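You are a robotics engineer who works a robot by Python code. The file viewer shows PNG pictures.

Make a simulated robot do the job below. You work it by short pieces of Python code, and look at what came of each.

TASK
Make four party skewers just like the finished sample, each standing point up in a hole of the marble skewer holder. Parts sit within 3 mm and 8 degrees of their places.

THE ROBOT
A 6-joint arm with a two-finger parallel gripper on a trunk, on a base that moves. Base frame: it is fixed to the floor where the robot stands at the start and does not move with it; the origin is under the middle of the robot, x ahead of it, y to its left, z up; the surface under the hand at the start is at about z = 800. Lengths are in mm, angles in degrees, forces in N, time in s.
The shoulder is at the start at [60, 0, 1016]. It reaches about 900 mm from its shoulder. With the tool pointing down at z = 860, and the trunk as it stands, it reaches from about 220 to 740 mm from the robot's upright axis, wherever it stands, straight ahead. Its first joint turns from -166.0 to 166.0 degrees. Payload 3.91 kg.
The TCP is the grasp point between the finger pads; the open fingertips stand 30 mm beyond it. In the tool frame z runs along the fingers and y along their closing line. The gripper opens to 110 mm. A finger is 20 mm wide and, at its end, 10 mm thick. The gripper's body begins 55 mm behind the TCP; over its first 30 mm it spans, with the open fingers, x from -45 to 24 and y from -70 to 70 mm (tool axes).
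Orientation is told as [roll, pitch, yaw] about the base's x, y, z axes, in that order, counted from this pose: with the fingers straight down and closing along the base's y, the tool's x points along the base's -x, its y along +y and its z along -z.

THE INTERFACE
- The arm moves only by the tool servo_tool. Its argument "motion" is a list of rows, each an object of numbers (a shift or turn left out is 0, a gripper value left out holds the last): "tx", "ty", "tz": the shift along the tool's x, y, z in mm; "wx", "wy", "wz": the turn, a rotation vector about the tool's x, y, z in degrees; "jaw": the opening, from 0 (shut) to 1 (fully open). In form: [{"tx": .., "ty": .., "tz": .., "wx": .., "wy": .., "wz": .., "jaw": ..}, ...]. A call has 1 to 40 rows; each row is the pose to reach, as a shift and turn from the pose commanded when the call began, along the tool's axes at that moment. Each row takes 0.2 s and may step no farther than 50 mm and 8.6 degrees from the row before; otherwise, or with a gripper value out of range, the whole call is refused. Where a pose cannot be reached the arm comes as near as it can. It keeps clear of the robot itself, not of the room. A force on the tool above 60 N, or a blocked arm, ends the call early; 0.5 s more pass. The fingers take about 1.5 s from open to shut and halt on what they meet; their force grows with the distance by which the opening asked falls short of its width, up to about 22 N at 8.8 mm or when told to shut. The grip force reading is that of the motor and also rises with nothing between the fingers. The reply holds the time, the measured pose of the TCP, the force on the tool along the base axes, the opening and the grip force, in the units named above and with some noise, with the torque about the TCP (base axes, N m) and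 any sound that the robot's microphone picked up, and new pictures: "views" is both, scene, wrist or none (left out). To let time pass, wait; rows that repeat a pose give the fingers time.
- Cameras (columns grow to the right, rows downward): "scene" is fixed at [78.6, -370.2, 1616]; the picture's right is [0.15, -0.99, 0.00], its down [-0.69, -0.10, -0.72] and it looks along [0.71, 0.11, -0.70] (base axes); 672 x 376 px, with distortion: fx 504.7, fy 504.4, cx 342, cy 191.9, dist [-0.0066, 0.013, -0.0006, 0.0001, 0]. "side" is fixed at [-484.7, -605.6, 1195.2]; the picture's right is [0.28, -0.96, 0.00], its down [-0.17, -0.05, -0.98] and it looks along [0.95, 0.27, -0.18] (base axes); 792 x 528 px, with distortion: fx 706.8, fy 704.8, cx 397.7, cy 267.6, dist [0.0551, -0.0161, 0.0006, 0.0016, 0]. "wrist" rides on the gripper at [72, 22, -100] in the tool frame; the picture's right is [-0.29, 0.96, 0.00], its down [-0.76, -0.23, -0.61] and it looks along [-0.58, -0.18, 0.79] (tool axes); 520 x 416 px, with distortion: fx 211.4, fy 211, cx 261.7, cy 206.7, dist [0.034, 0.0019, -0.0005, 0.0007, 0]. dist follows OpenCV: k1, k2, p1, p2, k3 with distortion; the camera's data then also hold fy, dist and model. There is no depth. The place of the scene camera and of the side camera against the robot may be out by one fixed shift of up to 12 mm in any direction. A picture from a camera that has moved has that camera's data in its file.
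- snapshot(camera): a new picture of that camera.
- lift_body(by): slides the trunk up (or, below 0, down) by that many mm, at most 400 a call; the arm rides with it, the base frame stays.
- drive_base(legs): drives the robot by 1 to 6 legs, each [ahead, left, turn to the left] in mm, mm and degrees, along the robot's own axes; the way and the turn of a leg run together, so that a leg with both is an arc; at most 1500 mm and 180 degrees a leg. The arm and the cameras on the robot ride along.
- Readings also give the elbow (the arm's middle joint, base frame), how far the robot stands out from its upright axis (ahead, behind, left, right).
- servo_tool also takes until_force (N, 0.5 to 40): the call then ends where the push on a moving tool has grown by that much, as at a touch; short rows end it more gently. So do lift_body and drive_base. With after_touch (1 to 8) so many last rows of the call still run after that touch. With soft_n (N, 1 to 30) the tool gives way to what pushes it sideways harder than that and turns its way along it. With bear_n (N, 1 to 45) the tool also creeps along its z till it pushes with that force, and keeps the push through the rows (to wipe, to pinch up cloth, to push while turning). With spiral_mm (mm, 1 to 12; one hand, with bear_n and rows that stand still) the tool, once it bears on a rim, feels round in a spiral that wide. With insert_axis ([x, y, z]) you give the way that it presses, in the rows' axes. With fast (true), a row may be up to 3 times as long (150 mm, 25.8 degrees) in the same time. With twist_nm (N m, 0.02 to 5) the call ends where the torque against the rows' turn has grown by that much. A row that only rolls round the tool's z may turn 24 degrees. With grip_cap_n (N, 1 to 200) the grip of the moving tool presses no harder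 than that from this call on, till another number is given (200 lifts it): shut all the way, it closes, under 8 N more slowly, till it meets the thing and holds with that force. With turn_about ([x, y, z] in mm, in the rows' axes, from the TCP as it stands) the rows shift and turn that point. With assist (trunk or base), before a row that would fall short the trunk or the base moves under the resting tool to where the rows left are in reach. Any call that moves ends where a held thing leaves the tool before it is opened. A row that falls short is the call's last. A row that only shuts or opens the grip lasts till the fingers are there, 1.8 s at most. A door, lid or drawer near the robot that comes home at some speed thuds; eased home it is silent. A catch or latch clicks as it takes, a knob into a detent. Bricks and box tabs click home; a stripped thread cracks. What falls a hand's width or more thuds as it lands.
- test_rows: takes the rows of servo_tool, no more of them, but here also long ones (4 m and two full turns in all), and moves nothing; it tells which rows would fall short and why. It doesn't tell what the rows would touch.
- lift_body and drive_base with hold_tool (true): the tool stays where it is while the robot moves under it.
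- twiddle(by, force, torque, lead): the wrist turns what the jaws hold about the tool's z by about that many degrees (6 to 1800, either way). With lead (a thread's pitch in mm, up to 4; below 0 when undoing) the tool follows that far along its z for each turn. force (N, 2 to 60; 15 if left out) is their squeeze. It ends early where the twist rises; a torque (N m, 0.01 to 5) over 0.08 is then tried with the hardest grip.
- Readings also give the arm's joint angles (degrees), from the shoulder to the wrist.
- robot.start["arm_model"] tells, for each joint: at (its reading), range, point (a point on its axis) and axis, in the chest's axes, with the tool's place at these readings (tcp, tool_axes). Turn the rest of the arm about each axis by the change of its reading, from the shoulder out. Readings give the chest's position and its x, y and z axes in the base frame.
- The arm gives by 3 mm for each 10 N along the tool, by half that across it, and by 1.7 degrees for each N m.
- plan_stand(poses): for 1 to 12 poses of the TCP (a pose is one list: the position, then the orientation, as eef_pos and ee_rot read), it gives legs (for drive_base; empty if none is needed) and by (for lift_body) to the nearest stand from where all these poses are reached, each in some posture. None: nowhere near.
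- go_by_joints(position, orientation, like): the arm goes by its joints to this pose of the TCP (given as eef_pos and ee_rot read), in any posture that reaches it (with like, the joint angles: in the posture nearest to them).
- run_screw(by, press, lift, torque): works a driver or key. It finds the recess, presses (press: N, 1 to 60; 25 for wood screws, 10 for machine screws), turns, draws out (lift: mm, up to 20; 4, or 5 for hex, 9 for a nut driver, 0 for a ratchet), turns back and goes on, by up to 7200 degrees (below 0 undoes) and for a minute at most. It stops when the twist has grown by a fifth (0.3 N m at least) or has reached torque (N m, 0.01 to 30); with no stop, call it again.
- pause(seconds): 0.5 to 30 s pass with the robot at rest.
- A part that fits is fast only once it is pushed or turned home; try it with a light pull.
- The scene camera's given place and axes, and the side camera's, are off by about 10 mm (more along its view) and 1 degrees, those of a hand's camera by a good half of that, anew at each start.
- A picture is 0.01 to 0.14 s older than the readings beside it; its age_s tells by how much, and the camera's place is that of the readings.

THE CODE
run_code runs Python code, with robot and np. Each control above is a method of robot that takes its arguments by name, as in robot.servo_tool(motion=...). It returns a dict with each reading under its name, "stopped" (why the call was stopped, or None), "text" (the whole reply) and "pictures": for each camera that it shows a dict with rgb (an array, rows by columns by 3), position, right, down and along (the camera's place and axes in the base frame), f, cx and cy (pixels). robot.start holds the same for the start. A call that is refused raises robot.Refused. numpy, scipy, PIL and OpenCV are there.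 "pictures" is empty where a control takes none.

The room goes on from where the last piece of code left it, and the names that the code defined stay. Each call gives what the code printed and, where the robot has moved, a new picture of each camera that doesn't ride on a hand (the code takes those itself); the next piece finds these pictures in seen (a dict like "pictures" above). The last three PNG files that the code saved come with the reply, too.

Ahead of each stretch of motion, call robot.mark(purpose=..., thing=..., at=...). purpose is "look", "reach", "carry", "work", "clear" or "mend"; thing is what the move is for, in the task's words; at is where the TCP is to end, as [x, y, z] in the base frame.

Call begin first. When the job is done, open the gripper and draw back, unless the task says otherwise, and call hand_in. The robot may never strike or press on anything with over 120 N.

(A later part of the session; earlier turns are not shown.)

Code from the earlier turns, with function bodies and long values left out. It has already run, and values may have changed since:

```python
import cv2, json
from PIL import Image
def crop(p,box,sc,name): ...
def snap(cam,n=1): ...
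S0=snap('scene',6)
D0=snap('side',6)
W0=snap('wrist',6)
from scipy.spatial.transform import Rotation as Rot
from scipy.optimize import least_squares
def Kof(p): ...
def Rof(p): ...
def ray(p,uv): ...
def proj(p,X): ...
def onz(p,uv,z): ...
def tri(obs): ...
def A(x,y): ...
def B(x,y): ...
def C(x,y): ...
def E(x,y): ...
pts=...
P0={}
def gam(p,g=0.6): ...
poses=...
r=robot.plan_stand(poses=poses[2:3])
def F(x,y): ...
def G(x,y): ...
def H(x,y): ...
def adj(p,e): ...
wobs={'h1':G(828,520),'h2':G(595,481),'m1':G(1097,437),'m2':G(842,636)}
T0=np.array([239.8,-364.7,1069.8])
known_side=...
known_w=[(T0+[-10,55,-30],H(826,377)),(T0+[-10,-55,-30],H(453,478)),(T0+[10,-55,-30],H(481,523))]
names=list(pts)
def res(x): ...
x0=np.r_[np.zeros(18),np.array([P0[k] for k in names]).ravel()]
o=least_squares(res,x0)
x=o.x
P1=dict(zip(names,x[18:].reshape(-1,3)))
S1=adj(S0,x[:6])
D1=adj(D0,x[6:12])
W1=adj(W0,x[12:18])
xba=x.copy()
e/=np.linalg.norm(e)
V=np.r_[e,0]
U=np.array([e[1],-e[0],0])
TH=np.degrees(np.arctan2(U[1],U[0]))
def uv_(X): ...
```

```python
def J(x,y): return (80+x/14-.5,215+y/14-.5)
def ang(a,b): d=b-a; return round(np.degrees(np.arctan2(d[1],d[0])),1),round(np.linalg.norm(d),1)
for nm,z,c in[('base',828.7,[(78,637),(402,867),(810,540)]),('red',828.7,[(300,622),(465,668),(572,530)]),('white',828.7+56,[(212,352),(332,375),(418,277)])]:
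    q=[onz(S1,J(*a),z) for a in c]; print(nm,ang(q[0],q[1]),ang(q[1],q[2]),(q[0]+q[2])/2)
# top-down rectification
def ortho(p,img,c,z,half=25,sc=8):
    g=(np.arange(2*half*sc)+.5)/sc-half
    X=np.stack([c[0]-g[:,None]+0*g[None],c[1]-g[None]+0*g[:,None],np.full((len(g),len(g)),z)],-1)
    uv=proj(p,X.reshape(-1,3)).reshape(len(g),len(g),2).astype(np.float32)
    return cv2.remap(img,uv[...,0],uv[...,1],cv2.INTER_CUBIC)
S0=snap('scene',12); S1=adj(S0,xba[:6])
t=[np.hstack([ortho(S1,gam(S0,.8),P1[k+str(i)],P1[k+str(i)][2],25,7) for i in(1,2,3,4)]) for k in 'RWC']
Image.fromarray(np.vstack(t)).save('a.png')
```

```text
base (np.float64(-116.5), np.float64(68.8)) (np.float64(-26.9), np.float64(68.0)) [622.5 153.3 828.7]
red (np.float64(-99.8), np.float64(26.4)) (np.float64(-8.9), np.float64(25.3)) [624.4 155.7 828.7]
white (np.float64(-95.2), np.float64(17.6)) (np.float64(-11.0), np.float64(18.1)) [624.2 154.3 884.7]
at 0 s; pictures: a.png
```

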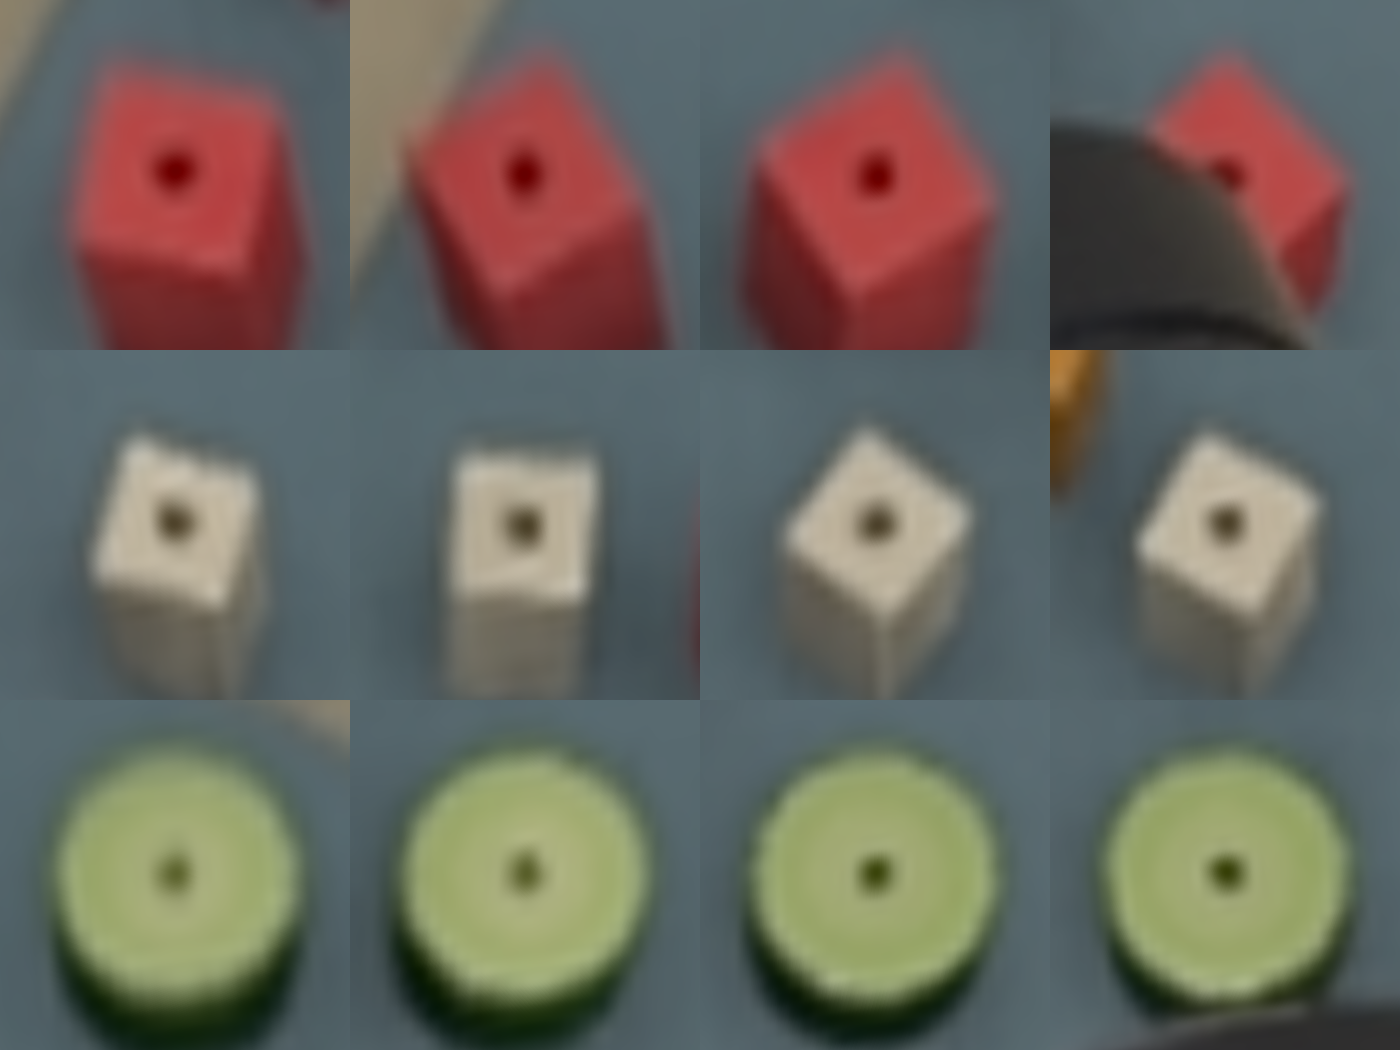

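```python
R0=np.diag([-1.,1,-1])
def Rt(roll,pitch,yaw): return Rot.from_euler('xyz',[roll,pitch,yaw],degrees=True).as_matrix()@R0
def rpy(R): return Rot.from_matrix(R@R0).as_euler('xyz',degrees=True)
def show(r):
    print({k:r[k] for k in('stopped','time_s','eef_pos','ee_rot','ft_force','gripper_width','grip_force') if k in r})
tgt=205*U+115*V-np.array([-1.4,-.8,0]); th=np.radians(TH)
Vm=np.array([[np.sin(th),-(1-np.cos(th))],[1-np.cos(th),np.sin(th)]])/th
leg=np.linalg.solve(Vm,tgt[:2]); print(tgt,leg)
end=tgt+Rot.from_euler('z',TH,degrees=True).apply([241,-364,1070])
robot.mark(purpose='reach',thing='skewer sticks',at=[float(v) for v in end])
r=robot.drive_base(legs=[[float(leg[0]),float(leg[1]),float(TH)]]); print(r['text']); last=r
```

```text
[236.3   8.1   0. ] [229.8  64.7]
time_s: 3.7
eef_pos: [287.9, -422.2, 1068.8]
ee_rot: [-0.1, 0.0, -24.4]
ft_force: [-0.4, 0.1, 1.1]
ft_torque: [-0.01, 0.01, 0.01]
gripper_width: 110.0
grip_force: 0.0
joint angles: [63.8, 18.0, 0.0, 83.6, 0.0, 78.4, -63.8]
elbow: [277.8, -98.9, 1370.2]
the trunk leant on something, up to 23 N
trunk travel left (down, up): [-456.0, 134.0]
robot x, y, heading: [220.5, 10.1, -24.3]
stands out: [296.0, 296.0, 296.0, 436.0]
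chest position: [222.0, 8.6, 1015.7]
chest axes: [[0.9104, -0.4136, -0.0001], [0.4136, 0.9104, 0.0006], [-0.0002, -0.0005, 1.0]]
stops so far: 1
stopped in leg 1: the robot was blocked (trunk on something outside, ahead, 0.80 m up); the commanded pose is now the measured one
at 4 s; pictures: scene, side
```

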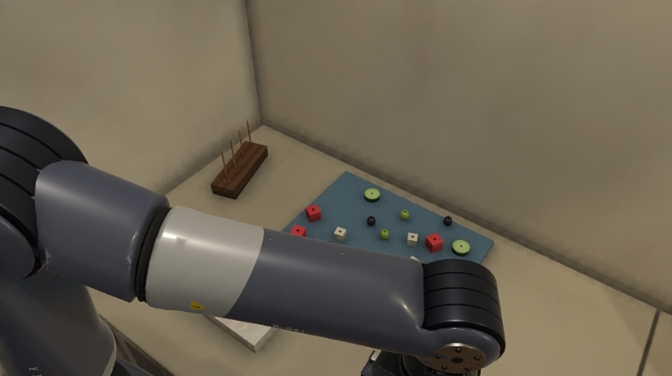

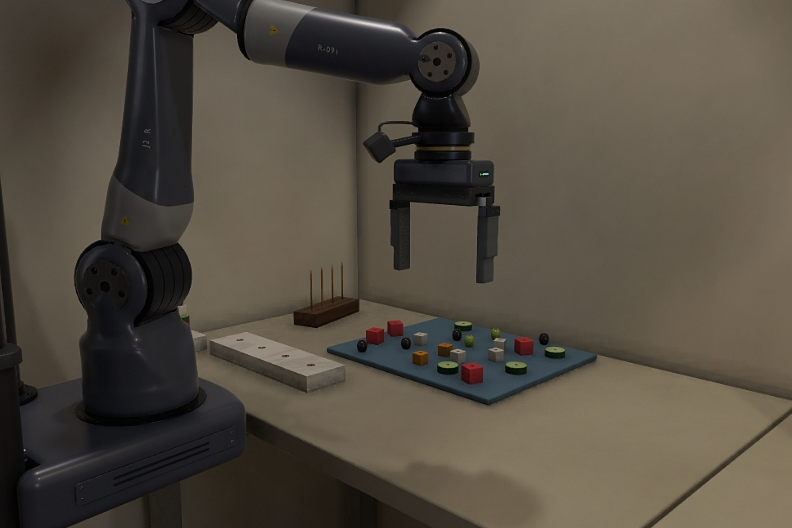

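```python
Sb=snap('scene',6); Db=snap('side',6); Wb=snap('wrist',6)
print(Sb['position'],Db['position'],Wb['position'])
crop(gam(Db),(0,230,400,528),3.2,'a.png')
crop(gam(Sb),(0,250,220,376),5,'b.png')
crop(gam(Wb,.8),(0,0,520,416),2.5,'c.png')
for nm,a,b,box in[('side board',D0,Db,(330,310,600,400)),('side sticks',D0,Db,(290,255,365,330)),('side marble',D0,Db,(215,330,350,392)),('scene sticks',S0,Sb,(205,115,275,200))]:
    g=lambda p:p['f32'][box[1]:box[3],box[0]:box[2]].mean(2)
    print(nm,cv2.phaseCorrelate(g(a),g(b)))
```

```text
[  78.6 -370.2 1616. ] [-484.7 -605.6 1195.2] [ 232.2 -372.8 1168. ]
side board ((0.0022896205695133176, 0.006941377369010127), 0.9885319214447139)
side sticks ((0.44476902947528885, 0.5019105863605517), 0.7077922194480565)
side marble ((0.5268831883675205, -0.05988579165065744), 0.8927422856522039)
scene sticks ((0.003564904038903194, -0.008380033080051419), 1.0007090870701056)
at 4 s; pictures: a.png, b.png, c.png
```

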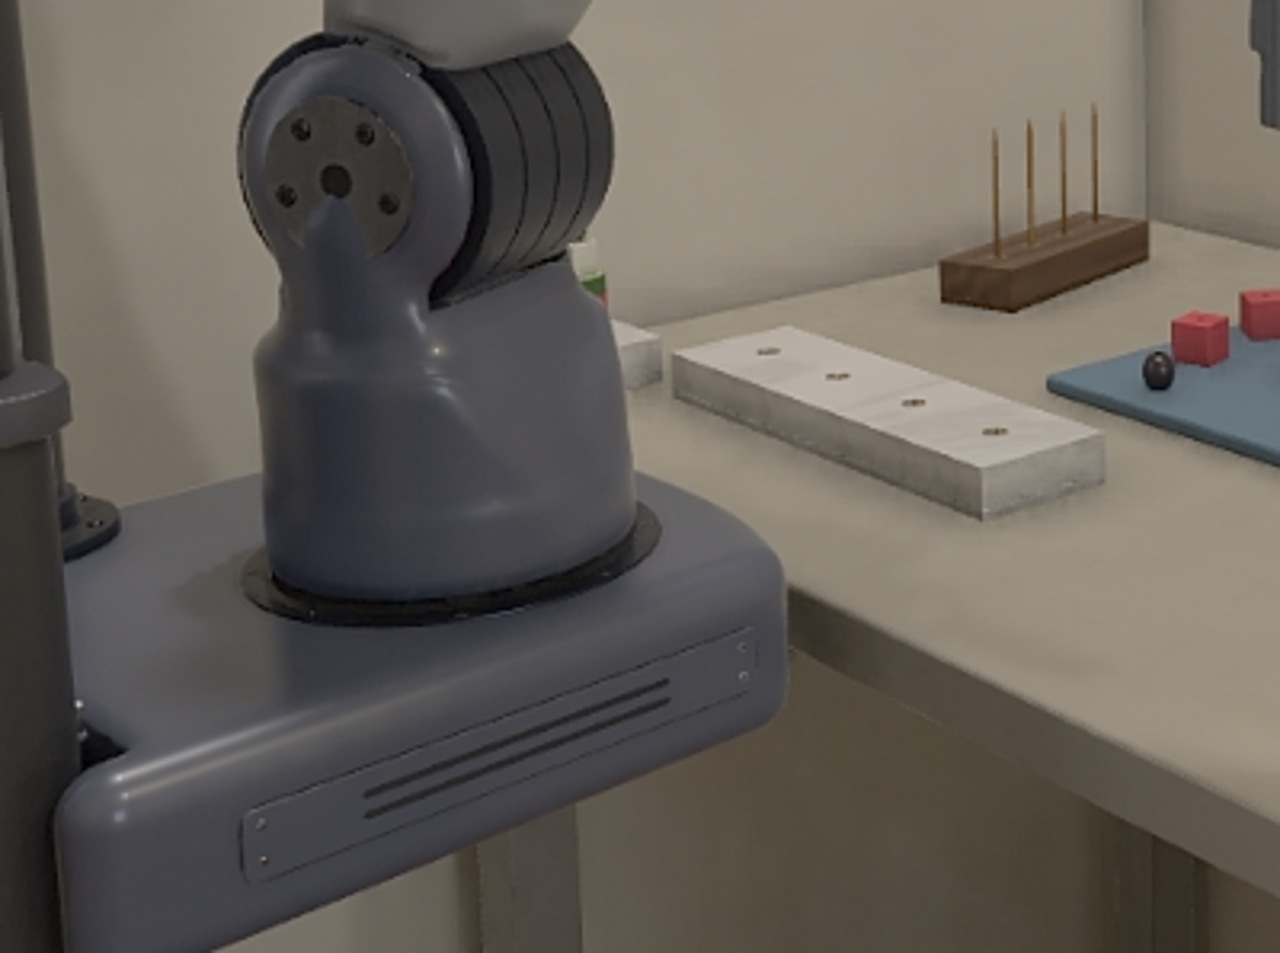

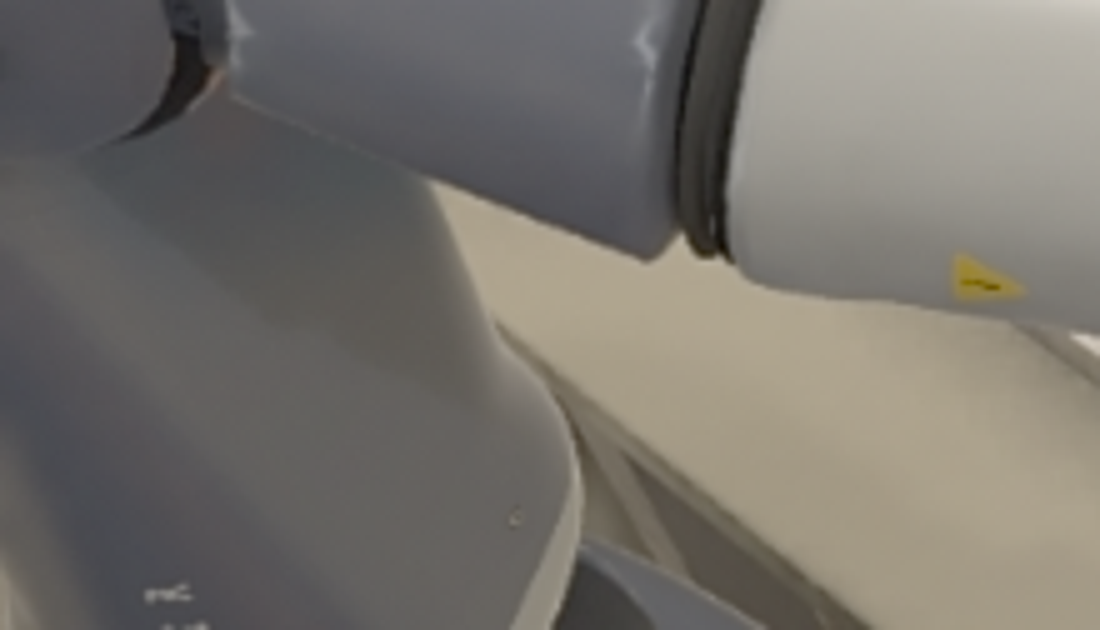

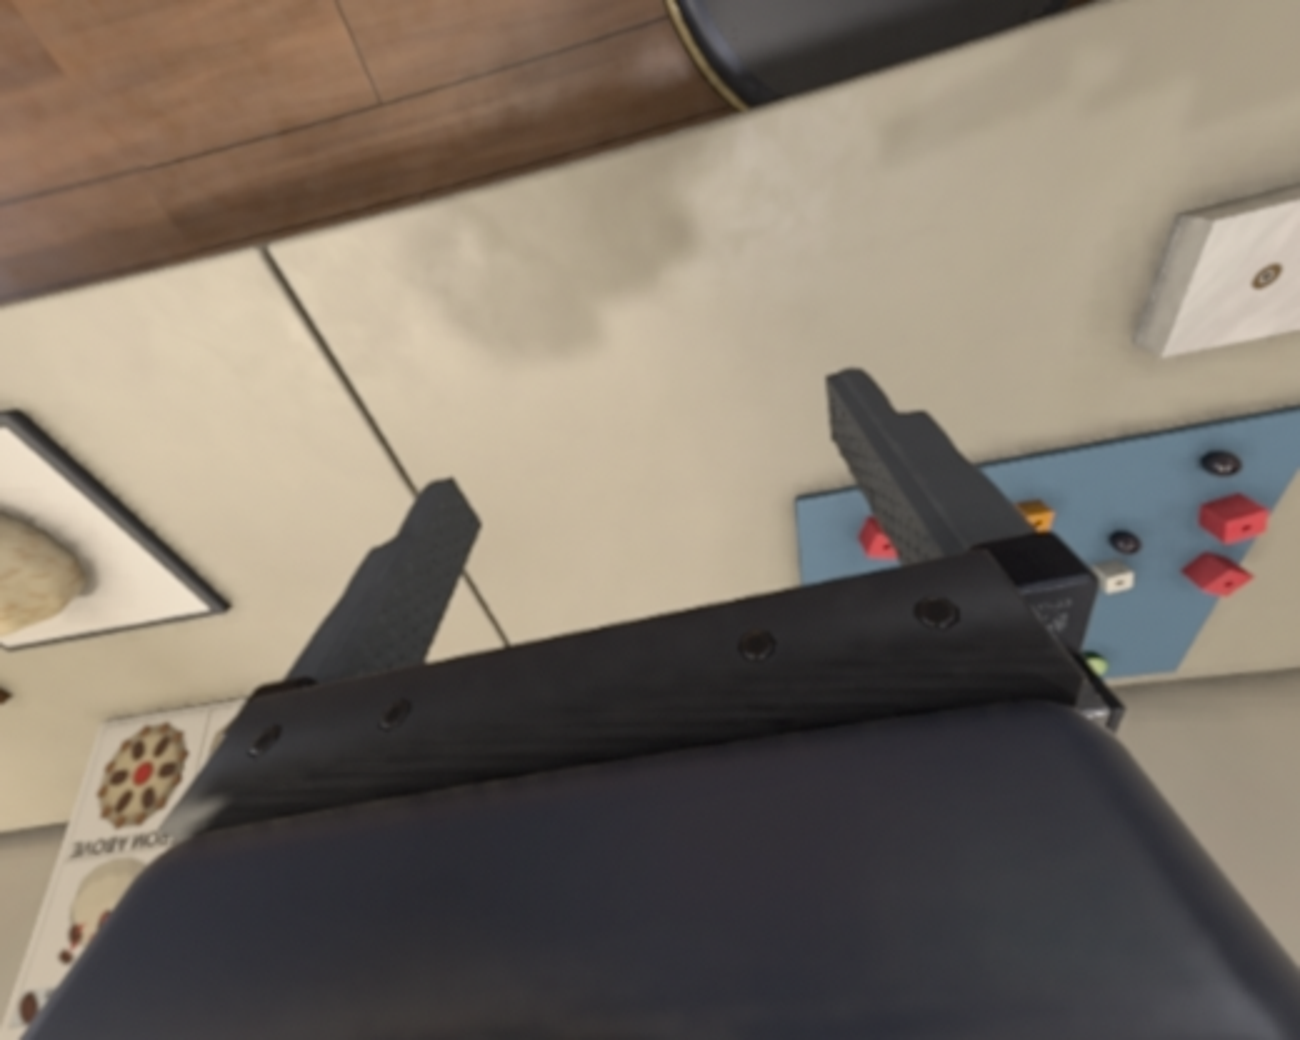

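```python
ps=[robot.snapshot(camera='wrist')['pictures']['wrist'] for i in range(12)]
print(np.array([p['position'] for p in ps]).tolist())
Rs=Rot.from_matrix([Rof(p) for p in ps]); print(np.degrees((Rs*Rs.mean().inv()).as_rotvec()).std(0).round(3).tolist())
Rb=Rt(*last['ee_rot']); print((Rb.T@(np.mean([p['position'] for p in ps],0)-last['eef_pos'])).round(2).tolist(), (Rs.mean().as_matrix()@Rb).round(4).tolist())
Rb0=Rt(0,0,0); print((Rb0.T@(W0['position']-T0)).round(2).tolist(),(Rof(W0)@Rb0).round(4).tolist())
ew=xba[12:18]; Rz=Rot.from_euler('z',-24.4,degrees=True)
Wb1=adj(Wb,np.r_[Rz.apply(ew[:3]),Rz.apply(ew[3:])])
for k,uv in{'h4':H(1267,276),'R1':H(1246,528),'R2':H(1230,581),'W1':H(1121,581),'R4':H(886,545),'O1':H(1221,463),'O2':H(1125,542)}.items(): print(k,proj(Wb1,P1[k])-uv, onz(Wb1,uv,P1[k][2])-P1[k])
```

```text
[[232.2, -372.8, 1168.0], [232.2, -372.8, 1168.0], [232.2, -372.8, 1168.0], [232.2, -372.8, 1168.0], [232.2, -372.8, 1168.0], [232.2, -372.8, 1168.0], [232.2, -372.8, 1168.0], [232.2, -372.8, 1168.0], [232.2, -372.8, 1168.0], [232.2, -372.8, 1168.0], [232.2, -372.8, 1168.0], [232.2, -372.8, 1168.0]]
[0.0, 0.0, 0.0]
[71.13, 21.8, -99.24] [[-0.2887, 0.9574, -0.0026], [-0.7608, -0.231, -0.6065], [-0.5813, -0.1731, 0.7951]]
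[72.4, 21.6, -98.2] [[-0.2906, 0.9569, -0.0014], [-0.7594, -0.2315, -0.6081], [-0.5821, -0.1756, 0.7939]]
h4 [-0.1  0.7] [-1.1  0.2  0. ]
R1 [-0.5  0.5] [-1.   0.9  0. ]
R2 [-1.3  2. ] [-5.  3.  0.]
W1 [-1.1  1.4] [-3.2  2.8  0. ]
R4 [-0.2  1.3] [-3.1  1.9  0. ]
O1 [-0.5  0.9] [-1.8  0.9  0. ]
O2 [-0.5  0.8] [-1.7  1.3  0. ]
at 4 s; pictures: none, as the robot has not moved
```

```python
from scipy.spatial.transform import Slerp
LOG=[]; VIEWS=[]
class St: pass
st=St(); st.p=np.array(last['eef_pos']); st.R=Rt(*last['ee_rot']); st.jaw=1.0
Mrot=Rot.from_matrix([Rof(W0)@Rb0]).mean().as_matrix(); Mpos=np.array([72.,21.7,-99.])
def toolpose(p):
    R=Rof(p).T@Mrot; return p['position']-R@Mpos,R
def mkrows(wps,v=40,w=7.,blend=40,ease=1.5):
    # wps: (p,R,jaw) ; R or jaw None = keep
    P=[st.p];Rr=[st.R];Jw=[st.jaw]
    for p,R,j in wps:
        P.append(np.array(p,float));Rr.append(Rr[-1] if R is None else R);Jw.append(Jw[-1] if j is None else j)
    P=np.array(P);n=len(P)-1;L=np.linalg.norm(np.diff(P,axis=0),axis=1)+1e-6
    t=np.linspace(0,n,200*n+1);X=np.stack([np.interp(t,range(n+1),P[:,i]) for i in range(3)],1)
    bl=np.broadcast_to(blend,(max(n-1,1),))
    for i in range(1,n):
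        a=min(bl[i-1]/L[i-1],.5);b=min(bl[i-1]/L[i],.5)
        if a<1e-3 or b<1e-3: continue
        m=(t>=i-a)&(t<=i+b);s=((t[m]-(i-a))/(a+b))[:,None]
        X[m]=(1-s)**2*(P[i]+(P[i-1]-P[i])*a)+2*s*(1-s)*P[i]+s*s*(P[i]+(P[i+1]-P[i])*b)
    sl=Slerp(range(n+1),Rot.from_matrix(Rr));Q=sl(t)
    vv=np.broadcast_to(v,(n,))[np.minimum((t[:-1]+1e-9).astype(int),n-1)]
    c=np.maximum(np.linalg.norm(np.diff(X,axis=0),axis=1)/vv,np.degrees((Q[1:]*Q[:-1].inv()).magnitude())/w)+1e-9
    c=np.r_[0,np.cumsum(c)];T=c[-1];N=max(1,int(np.ceil(T+min(ease,T))))
    tt=np.linspace(0,N,1001);e=min(max(ease,1e-3),N/2);vel=np.minimum(1,np.minimum(tt,N-tt)/e);ss=np.r_[0,np.cumsum((vel[1:]+vel[:-1])/2)];ss*=T/ss[-1]
    ti=np.interp(np.interp(np.arange(1,N+1),tt,ss),c,t);ti[-1]=n
    return [(np.array([np.interp(a,t,X[:,i]) for i in range(3)]),sl(a).as_matrix(),float(np.interp(a,range(n+1),Jw))) for a in ti]
def torows(poses):
    rows=[]
    for p,R,j in poses:
        d=st.R.T@(p-st.p);w=np.degrees(Rot.from_matrix(st.R.T@R).as_rotvec())
        r=dict(zip(('tx','ty','tz','wx','wy','wz'),[round(float(a),3) for a in np.r_[d,w]]))
        if abs(j-st.jaw)>1e-6 or (rows and 'jaw' in rows[-1]): r['jaw']=round(j,4)
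        rows.append(r)
    return rows
def run(poses,look=True,n=3,**kw):
    global last
    r=robot.servo_tool(motion=torows(poses),**kw); last=r
    st.p,st.R,st.jaw=poses[-1]
    p=snap('wrist',n if look else 1); p['eef']=r['eef_pos'];p['rot']=r['ee_rot'];p['width']=r['gripper_width']
    tp,tR=toolpose(p); LOG.append((r,p['position'],Rof(p),st.p.copy(),st.R.copy()))
    extra=[l for l in r['text'].split('\n') if not l.startswith(('time_s','eef_pos','ee_rot','ft_','gripper_w','grip_f','joint a','elbow','trunk travel','robot x','stands','chest','stops so'))]
    print('t',r['time_s'],'cmd',st.p,rpy(st.R),'cam->',tp,rpy(tR),'eef',r['eef_pos'],'F',r['ft_force'],'w',r['gripper_width'],r['grip_force'],extra)
    if r['stopped']: st.p,st.R=tp,tR
    if look: VIEWS.append(p)
    return p
def go(wps,look=True,v=40,w=7.,blend=40,ease=1.5,hold=0,**kw):
    ps=mkrows(wps,v,w,blend,ease); return run(ps+[ps[-1]]*hold,look,**kw)
def test(wps): print(robot.test_rows(motion=torows([(np.array(p,float),R,st.jaw) for p,R in wps]))['text'])
def mark(pu,th,at): robot.mark(purpose=pu,thing=th,at=[float(a) for a in at])
st.p,st.R=toolpose(Wb); print(st.p,rpy(st.R))
test([([640,-250,1020],Rt(0,-7,-15)),([865,-6,960],Rt(0,-15,-5)),([978,-31,915],Rt(0,-15,-5)),([978,-31,960],Rt(0,-15,-5)),([529,-150,980],Rt(0,-15,-9)),([529,-150,870],Rt(0,-20,-9)),([814,-497,845],Rt(0,-20,-40)),([814,-497,900],Rt(0,-20,-40))])
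mark('reach','skewer stick',[862,-6,915])
Wc=go([([640,-250,1020],Rt(0,-7,-15),.25)])
print(last['text'])
crop(gam(Wc,.8),(0,0,520,300),3,'a.png')
```

```text
[ 288.8 -422.1 1068.9] [ -0.    0.1 -24.3]
every row is in reach
t 6.6 cmd [ 640. -250. 1020.] [  0.  -7. -15.] cam-> [ 643.8 -250.9 1020.4] [ -0.3  -7.  -15.2] eef [643.4, -248.9, 1020.8] F [1.4, 0.2, 0.5] w 27.3 0.0 ["joints allow a turn about the tool's z of: [190.0, -150.0]"]
time_s: 6.6
eef_pos: [643.4, -248.9, 1020.8]
ee_rot: [-0.4, -7.0, -15.2]
ft_force: [1.4, 0.2, 0.5]
ft_torque: [0.01, 0.02, -0.01]
gripper_width: 27.3
grip_force: 0.0
joint angles: [9.2, 21.4, 0.0, 88.3, 2.2, 63.5, -19.2]
elbow: [363.5, -72.6, 1367.2]
joints allow a turn about the tool's z of: [190.0, -150.0]
trunk travel left (down, up): [-456.0, 134.0]
robot x, y, heading: [220.1, 10.0, -24.3]
stands out: [531.0, 296.0, 296.0, 296.0]
chest position: [222.3, 9.1, 1015.7]
chest axes: [[0.9107, -0.413, -0.0005], [0.413, 0.9107, -0.0003], [0.0006, 0.0, 1.0]]
stops so far: 1
at 7 s; pictures: scene, side, a.png
```

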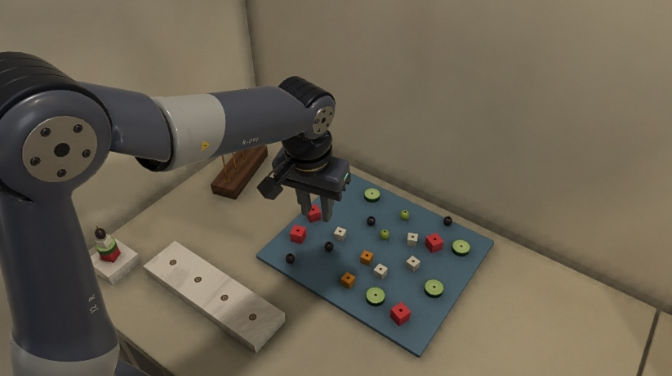

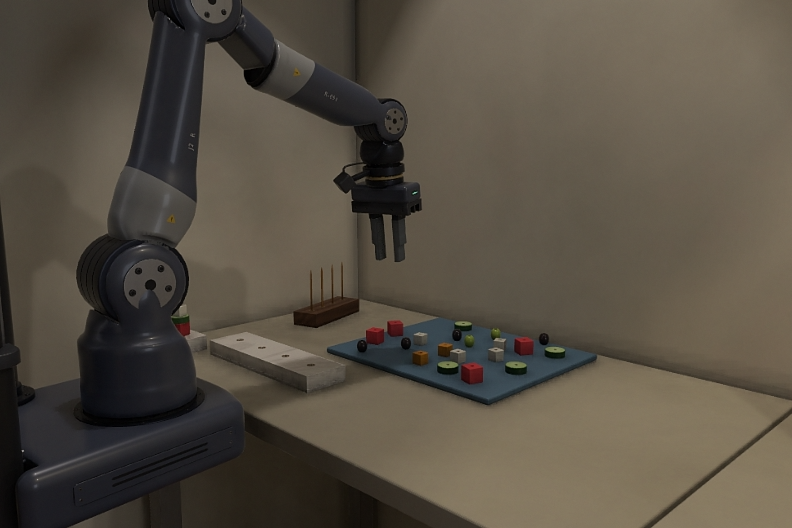

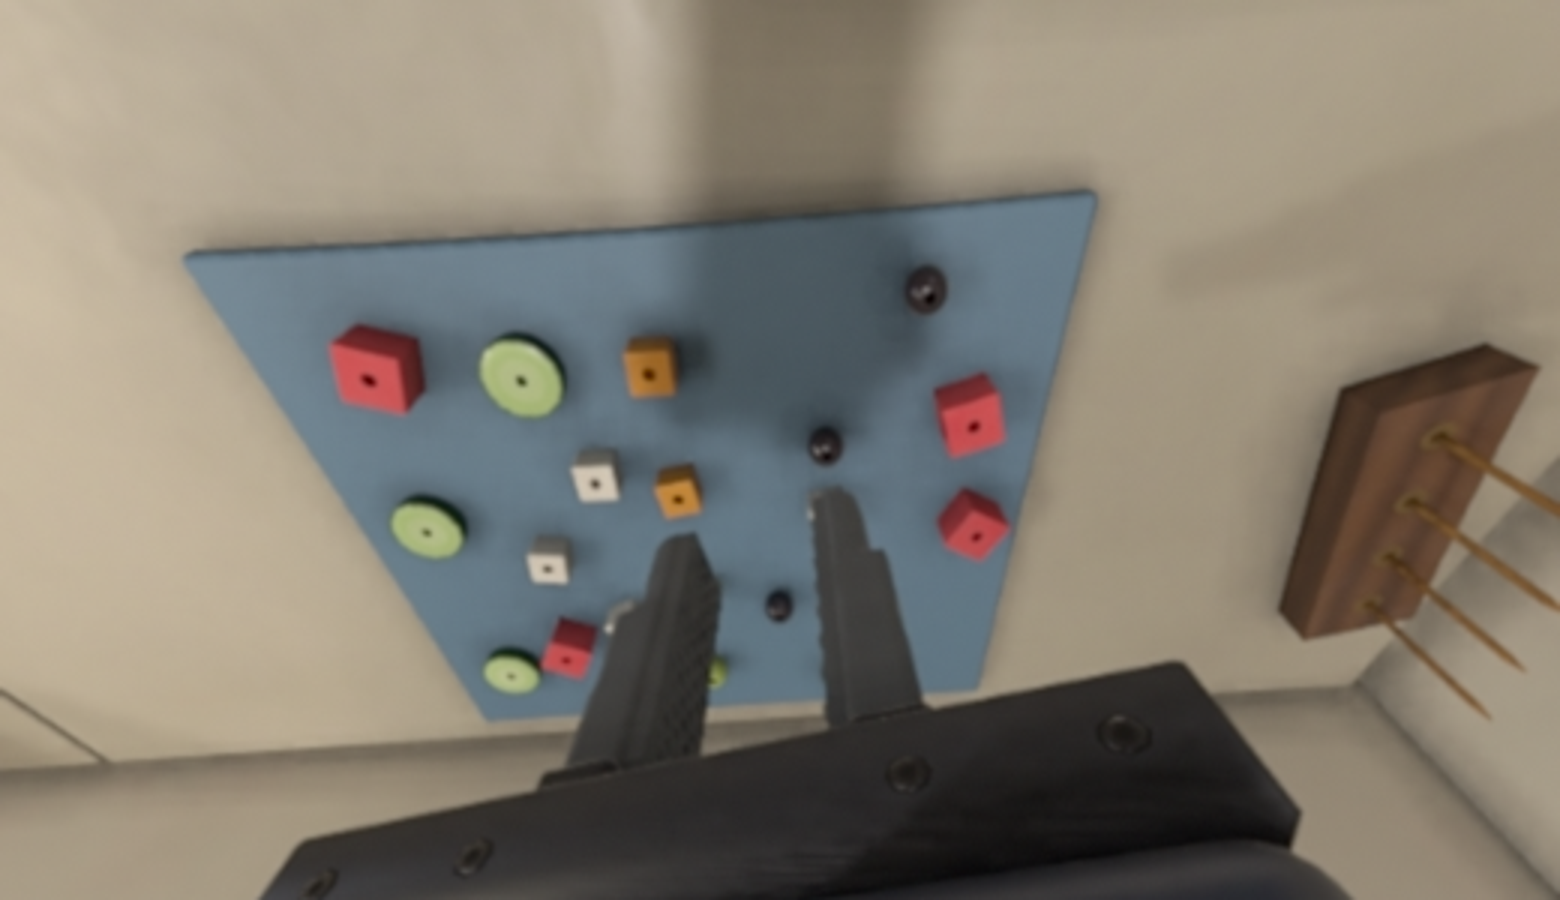

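```python
st.p,st.R=toolpose(Wc)
Sc=snap('scene',8); Dc=snap('side',8)
RS=Rt(0,-15,-5); GS=np.array([0,0,4.])
Wd=go([(np.array([863,-5,968])-RS@GS,RS,.2)])
crop(gam(Wd,.8),(0,0,520,300),3,'a.png')
crop(gam(Wd,.8),(200,80,340,240),7,'b.png')
```

```text
t 9.7 cmd [862.   -4.9 971.9] [ -0. -15.  -5.] cam-> [857.6  -4.2 975.2] [  0.2 -15.2  -4.6] eef [856.1, -2.1, 975.3] F [0.0, 0.2, 0.2] w 22.6 0.0 ["joints allow a turn about the tool's z of: [160.0, -180.0]"]
at 10 s; pictures: scene, side, a.png, b.png
```

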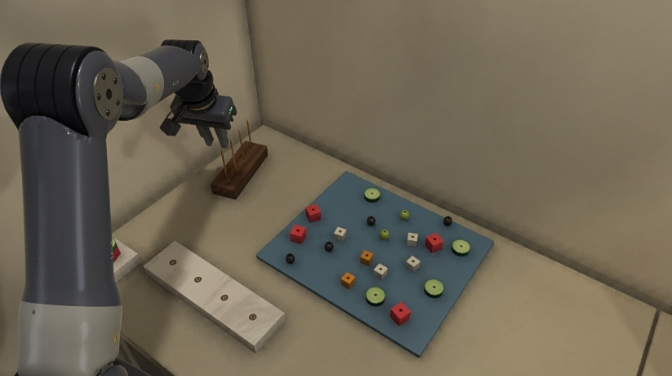

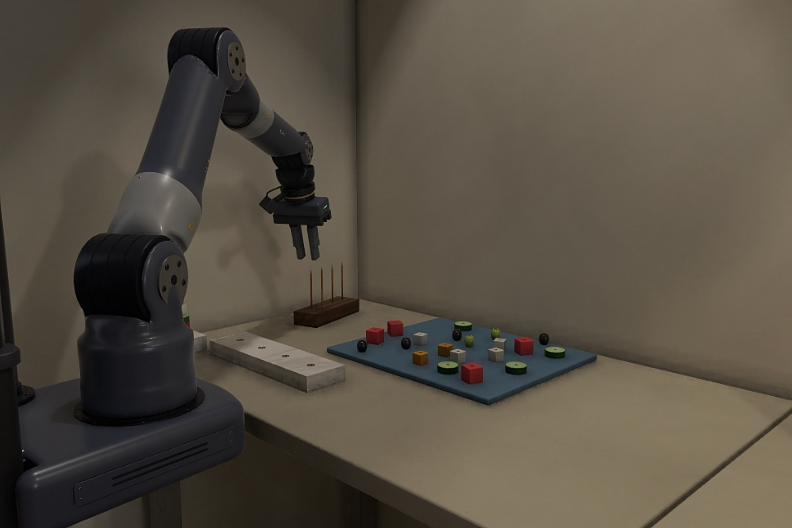

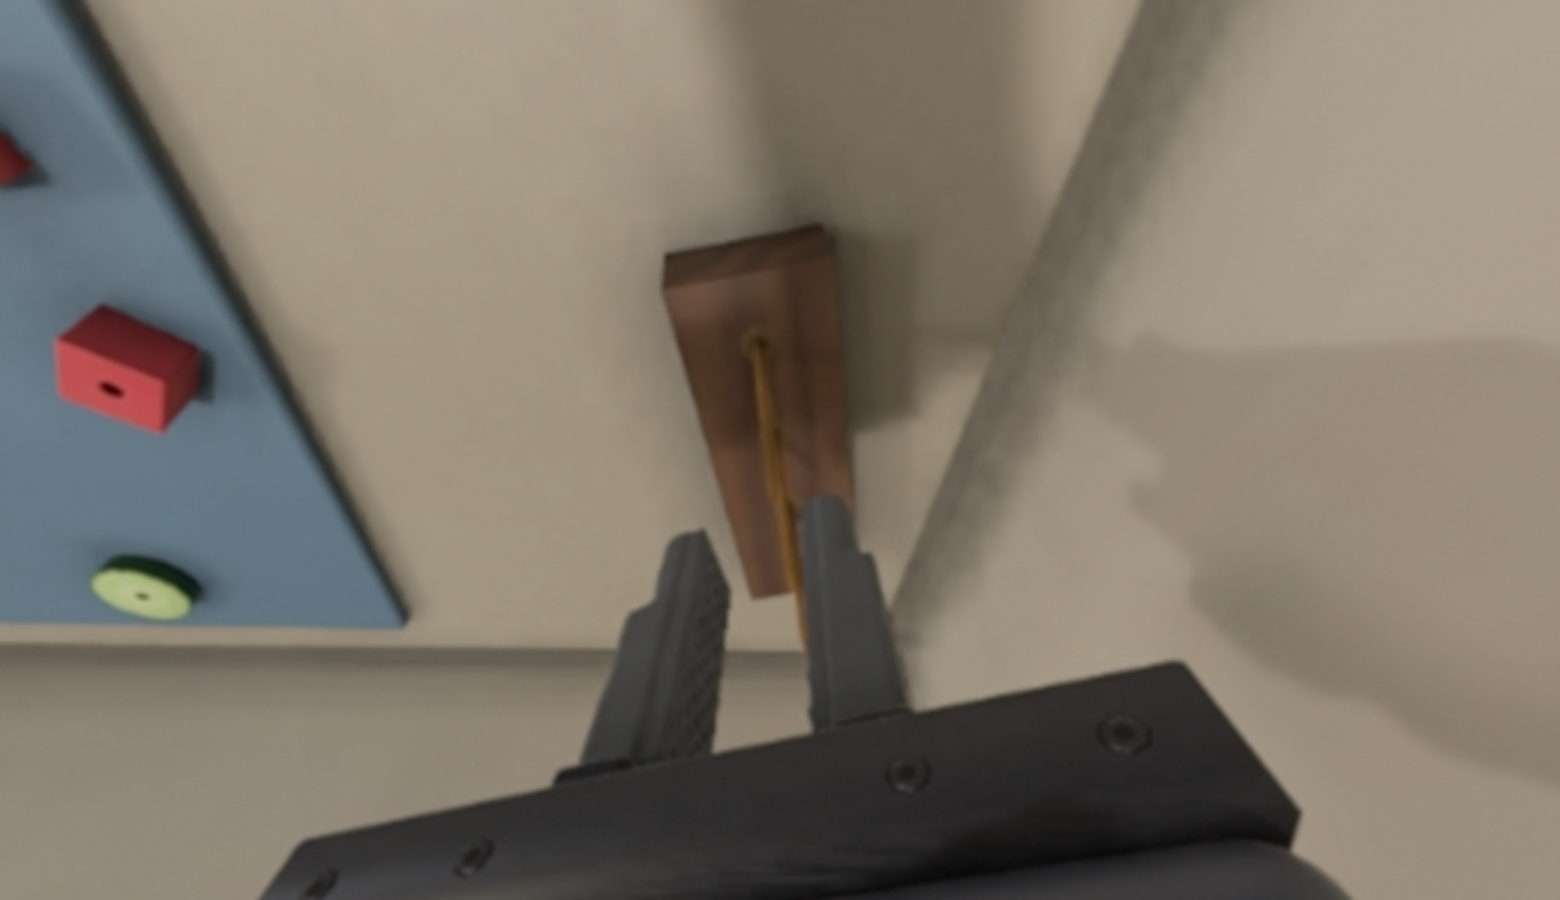

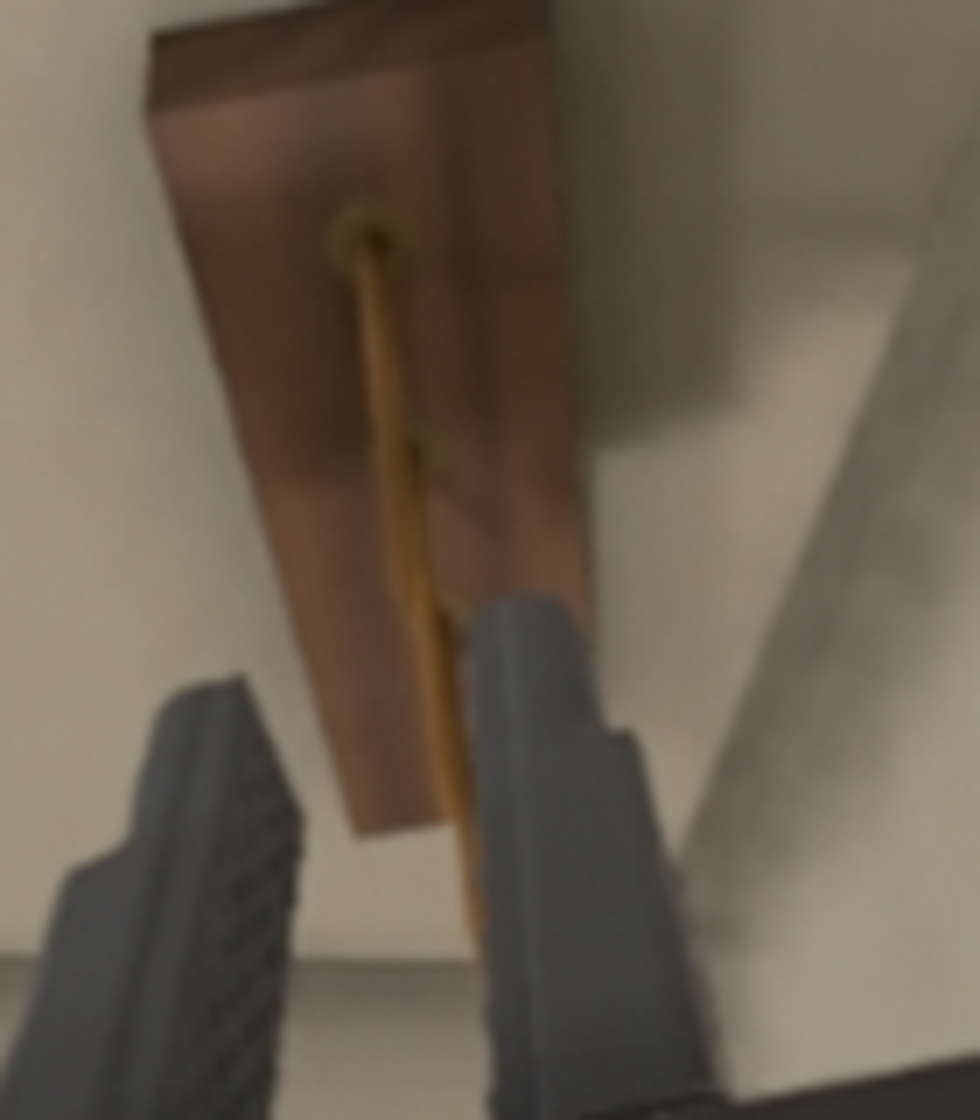

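```python
We=snap('wrist',4); print(toolpose(We)[0],rpy(toolpose(We)[1]).round(2).tolist(), toolpose(Wd)[0]); print(last['text'])
print(cv2.phaseCorrelate(Wd['f32'][80:220,0:150].mean(2),We['f32'][80:220,0:150].mean(2)))
Sd=snap('scene',8); Dd=snap('side',8)
def blob(p,uv,rad=3.,sig=1.3,ch=None,it=2):
    g=p['f32'].mean(2) if ch is None else p['f32']@np.array(ch,float)
    c=np.array(uv,float)
    for i in range(it):
        yy,xx=np.mgrid[int(c[1]-rad-1):int(c[1]+rad+3),int(c[0]-rad-1):int(c[0]+rad+3)]
        if yy.min()<0 or xx.min()<0 or yy.max()>=g.shape[0] or xx.max()>=g.shape[1]: return None
        w=np.clip(rad+.5-np.hypot(xx-c[0],yy-c[1]),0,1);z=g[yy,xx];m=w>0
        def f(q):
            dx=xx[m]-q[0];dy=yy[m]-q[1];a=q[4]*dx+q[6]*dy;b=q[5]*dy
            return np.r_[(q[2]-q[3]*np.exp(-.5*(a*a+b*b))-z[m])*w[m]]
        o=least_squares(f,[c[0],c[1],np.percentile(z[m],85),np.ptp(z[m]),1/sig,1/sig,0]); c=o.x[:2]
        if np.linalg.norm(c-uv)>rad+1: return None
    return c
def K3(x,y): return np.array((x/3-.5,y/3-.5))
def K7(x,y): return np.array((200+x/7-.5,80+y/7-.5))
OBS=[] # (cam kind, picture, name, uv, sigma)
for k,q in dict(R4=(369,380),C4=(521,381),Y2=(648,374),W4=(595,484),Y1=(678,499),C3=(427,532),W3=(547,569),R3=(566,660),C2=(511,676),R1=(974,427),R2=(976,537)).items():
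    c=blob(Wc,K3(*q),3.2); print(k,c-K3(*q),end=';'); OBS.append(('w',Wc,k,c,.15))
for k,q in dict(O1=(926,289),O2=(825,445),O3=(779,605),sb1=(1437,437),sb2=(1409,503),sb3=(1390,557),sb4=(1371,604)).items(): OBS.append(('w',Wc,k,K3(*q),.5))
for k,q in dict(R2=(110,389),C1=(142,596)).items(): OBS.append(('w',Wd,k,blob(Wd,K3(*q),4.5,2),.15))
OBS.append(('w',Wd,'sb1',K7(369,240),.4))
for k,uv in{'h4':H(1267,276),'R1':H(1246,528),'R2':H(1230,581),'W1':H(1121,581)}.items(): OBS.append(('w',Wb,k,blob(Wb,uv,2.5) if k!='h4' else np.array(uv),.3))
print()
for k in pts:
    a,b=map(np.array,pts[k]); sa=sb=.5
    if k[0] in 'RWCY' and len(k)==2:
        c=blob(Sd,proj(S1,P1[k]),2.6,1.); print(k,c-a,end=';'); a=c; sa=.15
    OBS.append(('s',S0,k,a,sa)); OBS.append(('d',D0,k,b,sb))
crop(gam(Dd,.7),(275,200,365,330),9,'a.png')
crop(gam(Sd,.7),(185,100,275,205),9,'b.png')
```

```text
[857.6  -4.2 975.2] [0.2, -15.2, -4.63] [857.6  -4.2 975.2]
time_s: 9.7
eef_pos: [856.1, -2.1, 975.3]
ee_rot: [0.3, -15.1, -4.7]
ft_force: [0.0, 0.2, 0.2]
ft_torque: [0.0, 0.01, 0.01]
gripper_width: 22.6
grip_force: 0.0
joint angles: [-26.0, 41.2, 0.0, 67.3, -1.5, 56.3, 7.0]
elbow: [492.4, -9.8, 1309.8]
joints allow a turn about the tool's z of: [160.0, -180.0]
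trunk travel left (down, up): [-456.0, 134.0]
robot x, y, heading: [220.1, 10.0, -24.3]
stands out: [616.0, 296.0, 306.0, 296.0]
chest position: [223.1, 10.9, 1016.3]
chest axes: [[0.9108, -0.4129, -0.0008], [0.4129, 0.9108, -0.001], [0.0011, 0.0005, 1.0]]
stops so far: 1
((-0.0036533850826714342, -0.004088725647918068), 1.0016328976612634)
R4 [-0.   0.2];C4 [0.2 0.1];Y2 [0.5 0.2];W4 [0.1 0.1];Y1 [0.1 0.3];C3 [-0.   0.3];W3 [0.3 0.1];R3 [0.2 0.2];C2 [0.1 0.2];R1 [0. 0.];R2 [0.3 0. ];
R1 [-0.  -0.2];R2 [-0.1  0. ];R3 [0.1 0.1];R4 [-0.2  0.3];C1 [ 0.1 -0. ];C2 [ 0.1 -0.1];C3 [ 0.  -0.1];C4 [ 0.1 -0.1];W1 [ 0.2 -0.2];W2 [0.  0.1];W3 [ 0.  -0.1];W4 [0.2 0. ];Y1 [0.2 0.1];Y2 [0.2 0.1];
at 10 s; pictures: a.png, b.png
```

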